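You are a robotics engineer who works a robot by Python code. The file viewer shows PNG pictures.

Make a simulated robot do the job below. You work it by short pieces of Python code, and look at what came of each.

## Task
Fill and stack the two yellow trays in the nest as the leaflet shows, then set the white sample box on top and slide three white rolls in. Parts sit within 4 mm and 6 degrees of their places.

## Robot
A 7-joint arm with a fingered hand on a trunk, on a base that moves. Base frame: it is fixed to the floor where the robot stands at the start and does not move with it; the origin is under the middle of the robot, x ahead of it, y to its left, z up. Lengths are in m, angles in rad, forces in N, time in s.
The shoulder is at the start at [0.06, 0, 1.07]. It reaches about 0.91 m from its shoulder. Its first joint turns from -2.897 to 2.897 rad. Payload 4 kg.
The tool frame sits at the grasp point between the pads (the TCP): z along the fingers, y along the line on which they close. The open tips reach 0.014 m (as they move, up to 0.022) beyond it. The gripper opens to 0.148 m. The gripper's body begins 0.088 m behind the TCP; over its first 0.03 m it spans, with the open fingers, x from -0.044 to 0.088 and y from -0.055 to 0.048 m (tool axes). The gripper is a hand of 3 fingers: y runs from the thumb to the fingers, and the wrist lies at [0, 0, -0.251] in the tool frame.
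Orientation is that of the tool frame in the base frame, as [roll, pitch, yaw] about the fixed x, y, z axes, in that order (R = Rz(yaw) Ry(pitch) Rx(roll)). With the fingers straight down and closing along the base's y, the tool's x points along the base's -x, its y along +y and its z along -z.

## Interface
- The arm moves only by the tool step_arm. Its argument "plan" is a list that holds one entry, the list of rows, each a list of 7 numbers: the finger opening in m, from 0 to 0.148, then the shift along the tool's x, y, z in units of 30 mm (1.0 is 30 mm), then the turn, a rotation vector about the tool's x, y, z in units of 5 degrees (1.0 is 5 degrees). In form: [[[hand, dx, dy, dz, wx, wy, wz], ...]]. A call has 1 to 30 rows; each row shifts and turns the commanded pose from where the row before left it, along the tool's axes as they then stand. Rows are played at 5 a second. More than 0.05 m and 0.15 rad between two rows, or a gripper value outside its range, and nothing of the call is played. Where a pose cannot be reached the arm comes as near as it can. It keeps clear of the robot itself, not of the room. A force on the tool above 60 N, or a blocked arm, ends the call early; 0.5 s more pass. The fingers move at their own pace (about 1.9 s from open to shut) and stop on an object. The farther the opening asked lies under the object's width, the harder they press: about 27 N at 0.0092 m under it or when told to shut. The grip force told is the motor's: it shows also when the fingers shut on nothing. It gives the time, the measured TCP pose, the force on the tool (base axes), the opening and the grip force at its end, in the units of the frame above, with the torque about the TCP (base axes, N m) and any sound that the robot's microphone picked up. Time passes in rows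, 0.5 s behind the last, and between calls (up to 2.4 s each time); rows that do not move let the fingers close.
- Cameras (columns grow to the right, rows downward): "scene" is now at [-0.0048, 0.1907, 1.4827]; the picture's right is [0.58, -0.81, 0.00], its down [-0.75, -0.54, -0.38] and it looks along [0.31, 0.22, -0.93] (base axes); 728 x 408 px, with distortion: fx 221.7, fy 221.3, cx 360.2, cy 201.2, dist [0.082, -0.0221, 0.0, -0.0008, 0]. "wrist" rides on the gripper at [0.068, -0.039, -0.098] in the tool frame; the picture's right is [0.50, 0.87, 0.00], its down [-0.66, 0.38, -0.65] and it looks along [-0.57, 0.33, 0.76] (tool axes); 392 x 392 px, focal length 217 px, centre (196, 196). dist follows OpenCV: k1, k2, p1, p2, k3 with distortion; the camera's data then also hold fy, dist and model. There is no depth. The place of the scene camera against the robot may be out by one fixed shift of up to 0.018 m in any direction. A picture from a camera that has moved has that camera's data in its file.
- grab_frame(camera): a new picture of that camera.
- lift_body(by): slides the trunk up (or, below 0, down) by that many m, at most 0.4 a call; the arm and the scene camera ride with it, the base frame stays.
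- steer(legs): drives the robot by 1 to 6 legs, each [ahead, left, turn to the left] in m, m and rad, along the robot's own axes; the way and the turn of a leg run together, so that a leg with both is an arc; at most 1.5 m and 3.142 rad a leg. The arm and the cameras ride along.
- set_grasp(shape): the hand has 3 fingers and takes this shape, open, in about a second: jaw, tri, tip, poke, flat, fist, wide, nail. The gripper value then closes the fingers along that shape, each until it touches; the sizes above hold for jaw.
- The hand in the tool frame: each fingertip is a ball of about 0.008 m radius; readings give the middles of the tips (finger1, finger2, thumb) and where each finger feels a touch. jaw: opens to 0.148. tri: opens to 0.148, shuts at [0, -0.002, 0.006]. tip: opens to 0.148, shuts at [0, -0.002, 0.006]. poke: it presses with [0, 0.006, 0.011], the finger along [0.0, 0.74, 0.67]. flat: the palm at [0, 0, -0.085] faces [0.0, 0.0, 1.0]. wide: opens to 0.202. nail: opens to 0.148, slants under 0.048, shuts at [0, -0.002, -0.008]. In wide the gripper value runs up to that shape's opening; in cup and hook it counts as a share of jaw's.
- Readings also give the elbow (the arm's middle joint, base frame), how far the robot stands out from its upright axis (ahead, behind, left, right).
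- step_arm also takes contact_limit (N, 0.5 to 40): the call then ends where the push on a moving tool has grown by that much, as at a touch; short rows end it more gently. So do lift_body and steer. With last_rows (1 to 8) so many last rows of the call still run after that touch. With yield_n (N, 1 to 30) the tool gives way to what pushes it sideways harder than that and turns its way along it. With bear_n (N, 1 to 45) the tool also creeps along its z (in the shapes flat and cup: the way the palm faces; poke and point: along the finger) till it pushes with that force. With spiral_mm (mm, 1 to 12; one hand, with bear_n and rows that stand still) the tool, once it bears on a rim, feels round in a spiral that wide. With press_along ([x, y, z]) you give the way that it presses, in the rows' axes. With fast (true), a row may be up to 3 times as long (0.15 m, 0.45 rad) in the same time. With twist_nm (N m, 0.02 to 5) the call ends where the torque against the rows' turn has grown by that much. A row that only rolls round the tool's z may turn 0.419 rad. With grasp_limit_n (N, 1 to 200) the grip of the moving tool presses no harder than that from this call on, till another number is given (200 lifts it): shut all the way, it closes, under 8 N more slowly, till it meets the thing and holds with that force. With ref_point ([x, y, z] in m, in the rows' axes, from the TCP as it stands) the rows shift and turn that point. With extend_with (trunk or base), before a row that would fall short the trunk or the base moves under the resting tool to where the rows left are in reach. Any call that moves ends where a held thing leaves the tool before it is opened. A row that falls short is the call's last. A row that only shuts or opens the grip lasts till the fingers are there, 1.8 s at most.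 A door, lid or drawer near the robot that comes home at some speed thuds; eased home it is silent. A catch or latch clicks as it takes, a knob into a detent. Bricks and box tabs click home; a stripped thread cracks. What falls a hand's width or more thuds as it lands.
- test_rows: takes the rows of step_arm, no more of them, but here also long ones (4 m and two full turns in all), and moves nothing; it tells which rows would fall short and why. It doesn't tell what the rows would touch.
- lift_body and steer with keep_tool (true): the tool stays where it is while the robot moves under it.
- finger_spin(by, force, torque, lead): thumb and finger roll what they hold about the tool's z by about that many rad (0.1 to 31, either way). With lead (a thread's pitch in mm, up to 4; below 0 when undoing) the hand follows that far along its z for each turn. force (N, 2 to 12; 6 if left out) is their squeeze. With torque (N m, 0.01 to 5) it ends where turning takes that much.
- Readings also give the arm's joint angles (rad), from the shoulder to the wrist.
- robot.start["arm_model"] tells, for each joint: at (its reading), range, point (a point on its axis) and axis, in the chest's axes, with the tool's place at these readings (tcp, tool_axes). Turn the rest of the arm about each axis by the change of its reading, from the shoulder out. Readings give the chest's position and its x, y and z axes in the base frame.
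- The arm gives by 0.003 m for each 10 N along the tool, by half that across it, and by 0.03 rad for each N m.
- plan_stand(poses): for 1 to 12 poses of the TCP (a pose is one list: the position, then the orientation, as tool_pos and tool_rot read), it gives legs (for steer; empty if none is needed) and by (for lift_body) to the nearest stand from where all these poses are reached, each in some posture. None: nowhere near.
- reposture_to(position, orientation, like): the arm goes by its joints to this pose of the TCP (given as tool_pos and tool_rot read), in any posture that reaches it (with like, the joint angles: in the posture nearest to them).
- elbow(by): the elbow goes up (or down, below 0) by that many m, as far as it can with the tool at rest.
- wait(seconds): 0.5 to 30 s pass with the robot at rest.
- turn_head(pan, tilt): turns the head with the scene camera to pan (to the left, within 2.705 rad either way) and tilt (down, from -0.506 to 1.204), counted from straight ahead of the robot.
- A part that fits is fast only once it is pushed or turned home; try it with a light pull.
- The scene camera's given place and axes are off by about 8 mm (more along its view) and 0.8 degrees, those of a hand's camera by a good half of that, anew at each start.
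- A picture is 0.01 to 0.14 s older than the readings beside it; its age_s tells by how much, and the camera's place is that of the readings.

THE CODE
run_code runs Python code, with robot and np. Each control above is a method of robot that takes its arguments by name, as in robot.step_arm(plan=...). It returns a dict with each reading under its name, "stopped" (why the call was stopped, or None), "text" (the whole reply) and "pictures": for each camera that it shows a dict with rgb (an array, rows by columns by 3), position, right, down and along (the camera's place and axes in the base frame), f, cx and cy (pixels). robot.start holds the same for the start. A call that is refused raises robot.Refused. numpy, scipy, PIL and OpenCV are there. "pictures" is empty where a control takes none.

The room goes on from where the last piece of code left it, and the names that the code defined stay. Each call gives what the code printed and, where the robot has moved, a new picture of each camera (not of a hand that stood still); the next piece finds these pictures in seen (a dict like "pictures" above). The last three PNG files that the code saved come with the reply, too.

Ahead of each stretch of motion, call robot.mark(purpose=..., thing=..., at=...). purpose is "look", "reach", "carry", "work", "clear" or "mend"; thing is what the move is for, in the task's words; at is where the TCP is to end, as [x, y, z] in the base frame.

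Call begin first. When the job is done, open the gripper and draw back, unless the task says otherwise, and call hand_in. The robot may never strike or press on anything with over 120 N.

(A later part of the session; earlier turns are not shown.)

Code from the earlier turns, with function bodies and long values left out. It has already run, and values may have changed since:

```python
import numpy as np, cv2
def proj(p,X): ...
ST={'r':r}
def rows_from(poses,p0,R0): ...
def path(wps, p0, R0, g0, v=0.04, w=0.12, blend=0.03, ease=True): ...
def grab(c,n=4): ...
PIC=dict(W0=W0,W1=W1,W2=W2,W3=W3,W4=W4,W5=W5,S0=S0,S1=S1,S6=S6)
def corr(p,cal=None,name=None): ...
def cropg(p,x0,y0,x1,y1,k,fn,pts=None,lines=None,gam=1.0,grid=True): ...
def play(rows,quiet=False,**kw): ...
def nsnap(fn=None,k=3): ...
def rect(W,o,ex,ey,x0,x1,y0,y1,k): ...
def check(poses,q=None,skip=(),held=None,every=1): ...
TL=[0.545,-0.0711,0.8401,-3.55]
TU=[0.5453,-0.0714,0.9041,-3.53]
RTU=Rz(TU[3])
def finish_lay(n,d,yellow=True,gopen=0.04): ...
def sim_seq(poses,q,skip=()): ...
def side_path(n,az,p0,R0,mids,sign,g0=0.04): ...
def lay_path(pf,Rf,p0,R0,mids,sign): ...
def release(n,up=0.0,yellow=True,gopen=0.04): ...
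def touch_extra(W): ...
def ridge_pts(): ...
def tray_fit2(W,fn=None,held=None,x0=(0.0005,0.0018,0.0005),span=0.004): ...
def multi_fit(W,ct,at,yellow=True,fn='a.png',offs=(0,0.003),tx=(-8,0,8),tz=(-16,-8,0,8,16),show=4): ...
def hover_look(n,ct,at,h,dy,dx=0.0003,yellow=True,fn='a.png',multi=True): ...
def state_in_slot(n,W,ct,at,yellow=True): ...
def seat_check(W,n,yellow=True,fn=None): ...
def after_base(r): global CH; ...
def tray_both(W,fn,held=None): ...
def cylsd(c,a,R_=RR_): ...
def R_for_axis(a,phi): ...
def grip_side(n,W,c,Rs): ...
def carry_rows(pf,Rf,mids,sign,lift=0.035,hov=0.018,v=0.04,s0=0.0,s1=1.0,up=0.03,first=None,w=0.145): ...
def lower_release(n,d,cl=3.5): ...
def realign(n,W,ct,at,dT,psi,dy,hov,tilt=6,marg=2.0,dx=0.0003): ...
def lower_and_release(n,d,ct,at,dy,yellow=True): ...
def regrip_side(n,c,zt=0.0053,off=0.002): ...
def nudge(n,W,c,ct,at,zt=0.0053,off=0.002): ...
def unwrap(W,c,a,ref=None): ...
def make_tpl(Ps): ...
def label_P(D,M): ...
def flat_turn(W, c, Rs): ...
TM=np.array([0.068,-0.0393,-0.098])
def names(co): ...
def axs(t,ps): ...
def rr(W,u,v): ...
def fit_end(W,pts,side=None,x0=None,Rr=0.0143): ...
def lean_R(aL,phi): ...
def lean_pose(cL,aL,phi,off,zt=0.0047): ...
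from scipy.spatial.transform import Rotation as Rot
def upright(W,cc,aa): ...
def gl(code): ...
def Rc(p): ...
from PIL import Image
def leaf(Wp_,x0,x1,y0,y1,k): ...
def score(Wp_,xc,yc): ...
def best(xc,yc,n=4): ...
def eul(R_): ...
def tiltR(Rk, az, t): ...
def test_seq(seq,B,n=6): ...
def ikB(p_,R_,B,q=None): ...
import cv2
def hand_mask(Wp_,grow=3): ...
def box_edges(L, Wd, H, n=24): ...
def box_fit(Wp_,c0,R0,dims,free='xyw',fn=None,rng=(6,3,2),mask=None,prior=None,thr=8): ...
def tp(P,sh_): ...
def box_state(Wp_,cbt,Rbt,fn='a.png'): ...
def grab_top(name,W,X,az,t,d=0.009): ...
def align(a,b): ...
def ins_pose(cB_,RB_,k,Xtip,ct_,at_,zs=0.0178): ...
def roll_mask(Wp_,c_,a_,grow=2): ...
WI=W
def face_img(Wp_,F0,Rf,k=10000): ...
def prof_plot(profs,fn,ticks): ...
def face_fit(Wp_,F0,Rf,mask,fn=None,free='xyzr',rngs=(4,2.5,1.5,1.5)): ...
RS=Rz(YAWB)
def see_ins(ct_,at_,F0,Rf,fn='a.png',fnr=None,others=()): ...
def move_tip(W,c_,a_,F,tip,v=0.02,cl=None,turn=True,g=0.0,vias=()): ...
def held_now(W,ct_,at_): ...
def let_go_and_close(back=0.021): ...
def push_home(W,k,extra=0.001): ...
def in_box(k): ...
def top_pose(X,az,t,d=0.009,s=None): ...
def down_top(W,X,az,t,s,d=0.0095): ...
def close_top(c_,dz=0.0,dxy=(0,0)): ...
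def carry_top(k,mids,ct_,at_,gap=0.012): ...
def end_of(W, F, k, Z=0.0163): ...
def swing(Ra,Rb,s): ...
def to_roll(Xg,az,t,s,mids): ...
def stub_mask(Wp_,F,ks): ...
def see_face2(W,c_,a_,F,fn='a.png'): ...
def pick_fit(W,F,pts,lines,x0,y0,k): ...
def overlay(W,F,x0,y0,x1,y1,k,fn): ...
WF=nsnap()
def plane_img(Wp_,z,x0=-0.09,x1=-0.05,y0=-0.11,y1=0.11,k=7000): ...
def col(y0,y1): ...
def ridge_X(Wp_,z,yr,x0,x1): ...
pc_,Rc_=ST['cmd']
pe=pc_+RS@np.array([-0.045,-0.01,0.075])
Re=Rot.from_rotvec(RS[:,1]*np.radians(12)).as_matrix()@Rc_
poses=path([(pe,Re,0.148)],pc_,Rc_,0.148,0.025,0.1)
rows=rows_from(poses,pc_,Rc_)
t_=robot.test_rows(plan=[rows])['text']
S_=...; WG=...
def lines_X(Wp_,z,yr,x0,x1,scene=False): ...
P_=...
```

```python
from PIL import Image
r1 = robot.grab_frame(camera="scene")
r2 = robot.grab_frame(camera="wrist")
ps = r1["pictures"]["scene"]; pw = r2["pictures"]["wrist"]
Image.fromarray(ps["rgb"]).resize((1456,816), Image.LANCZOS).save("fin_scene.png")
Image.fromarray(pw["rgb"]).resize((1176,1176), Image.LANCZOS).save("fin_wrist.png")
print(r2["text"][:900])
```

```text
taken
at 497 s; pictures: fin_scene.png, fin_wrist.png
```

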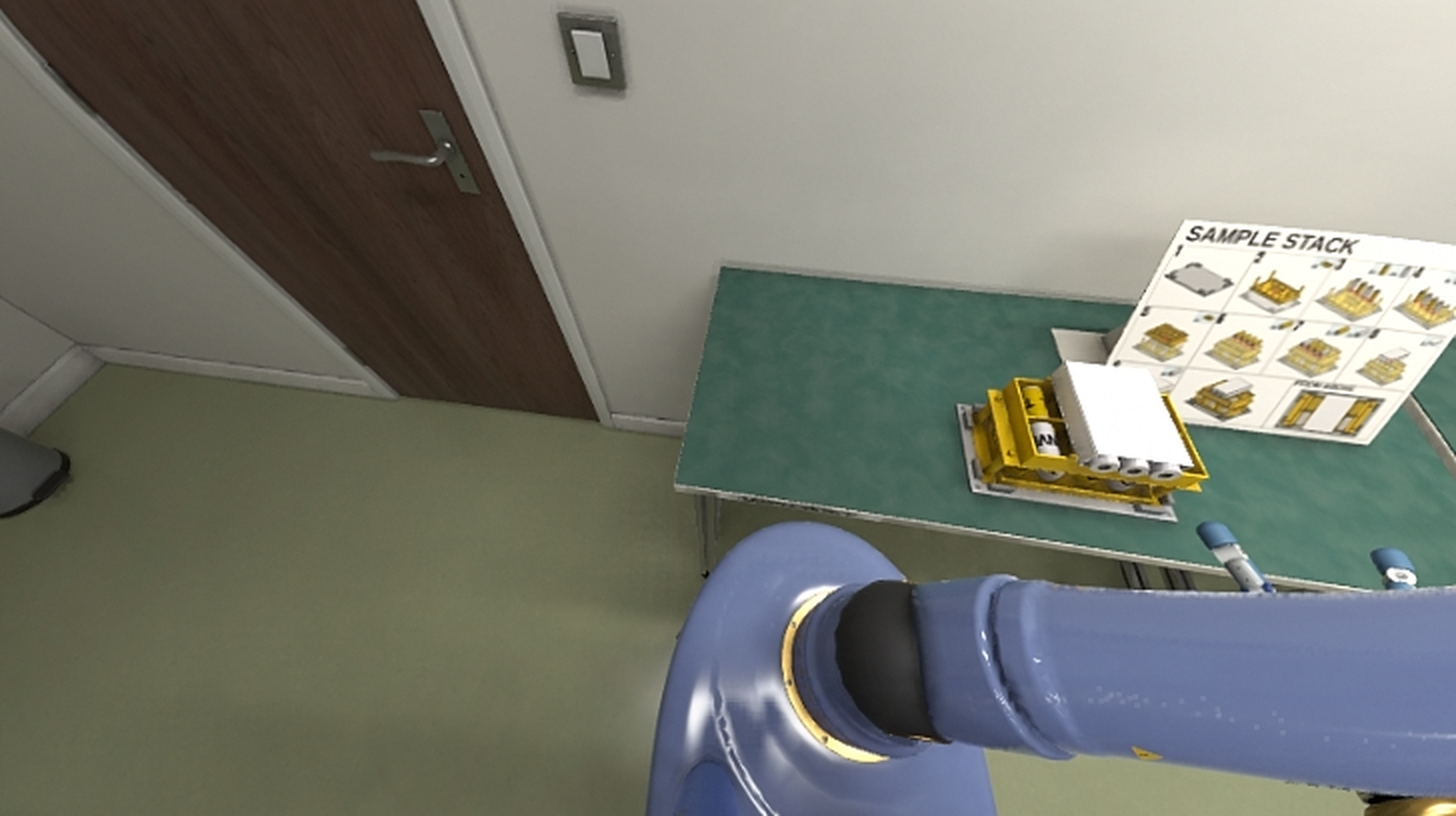

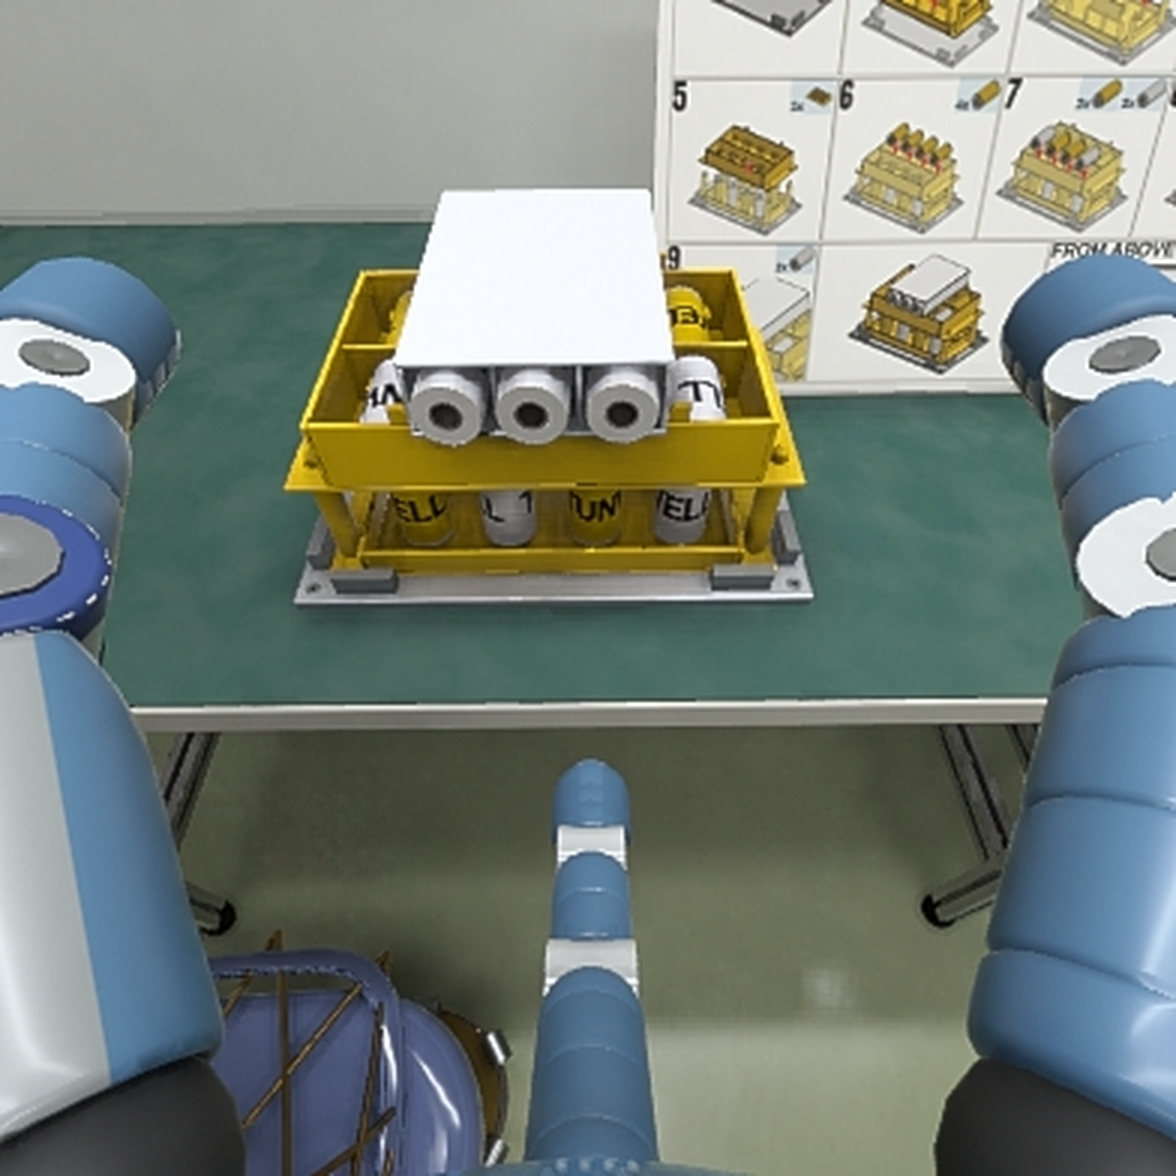

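Request:
hand_in()

```text
Handed in.
```

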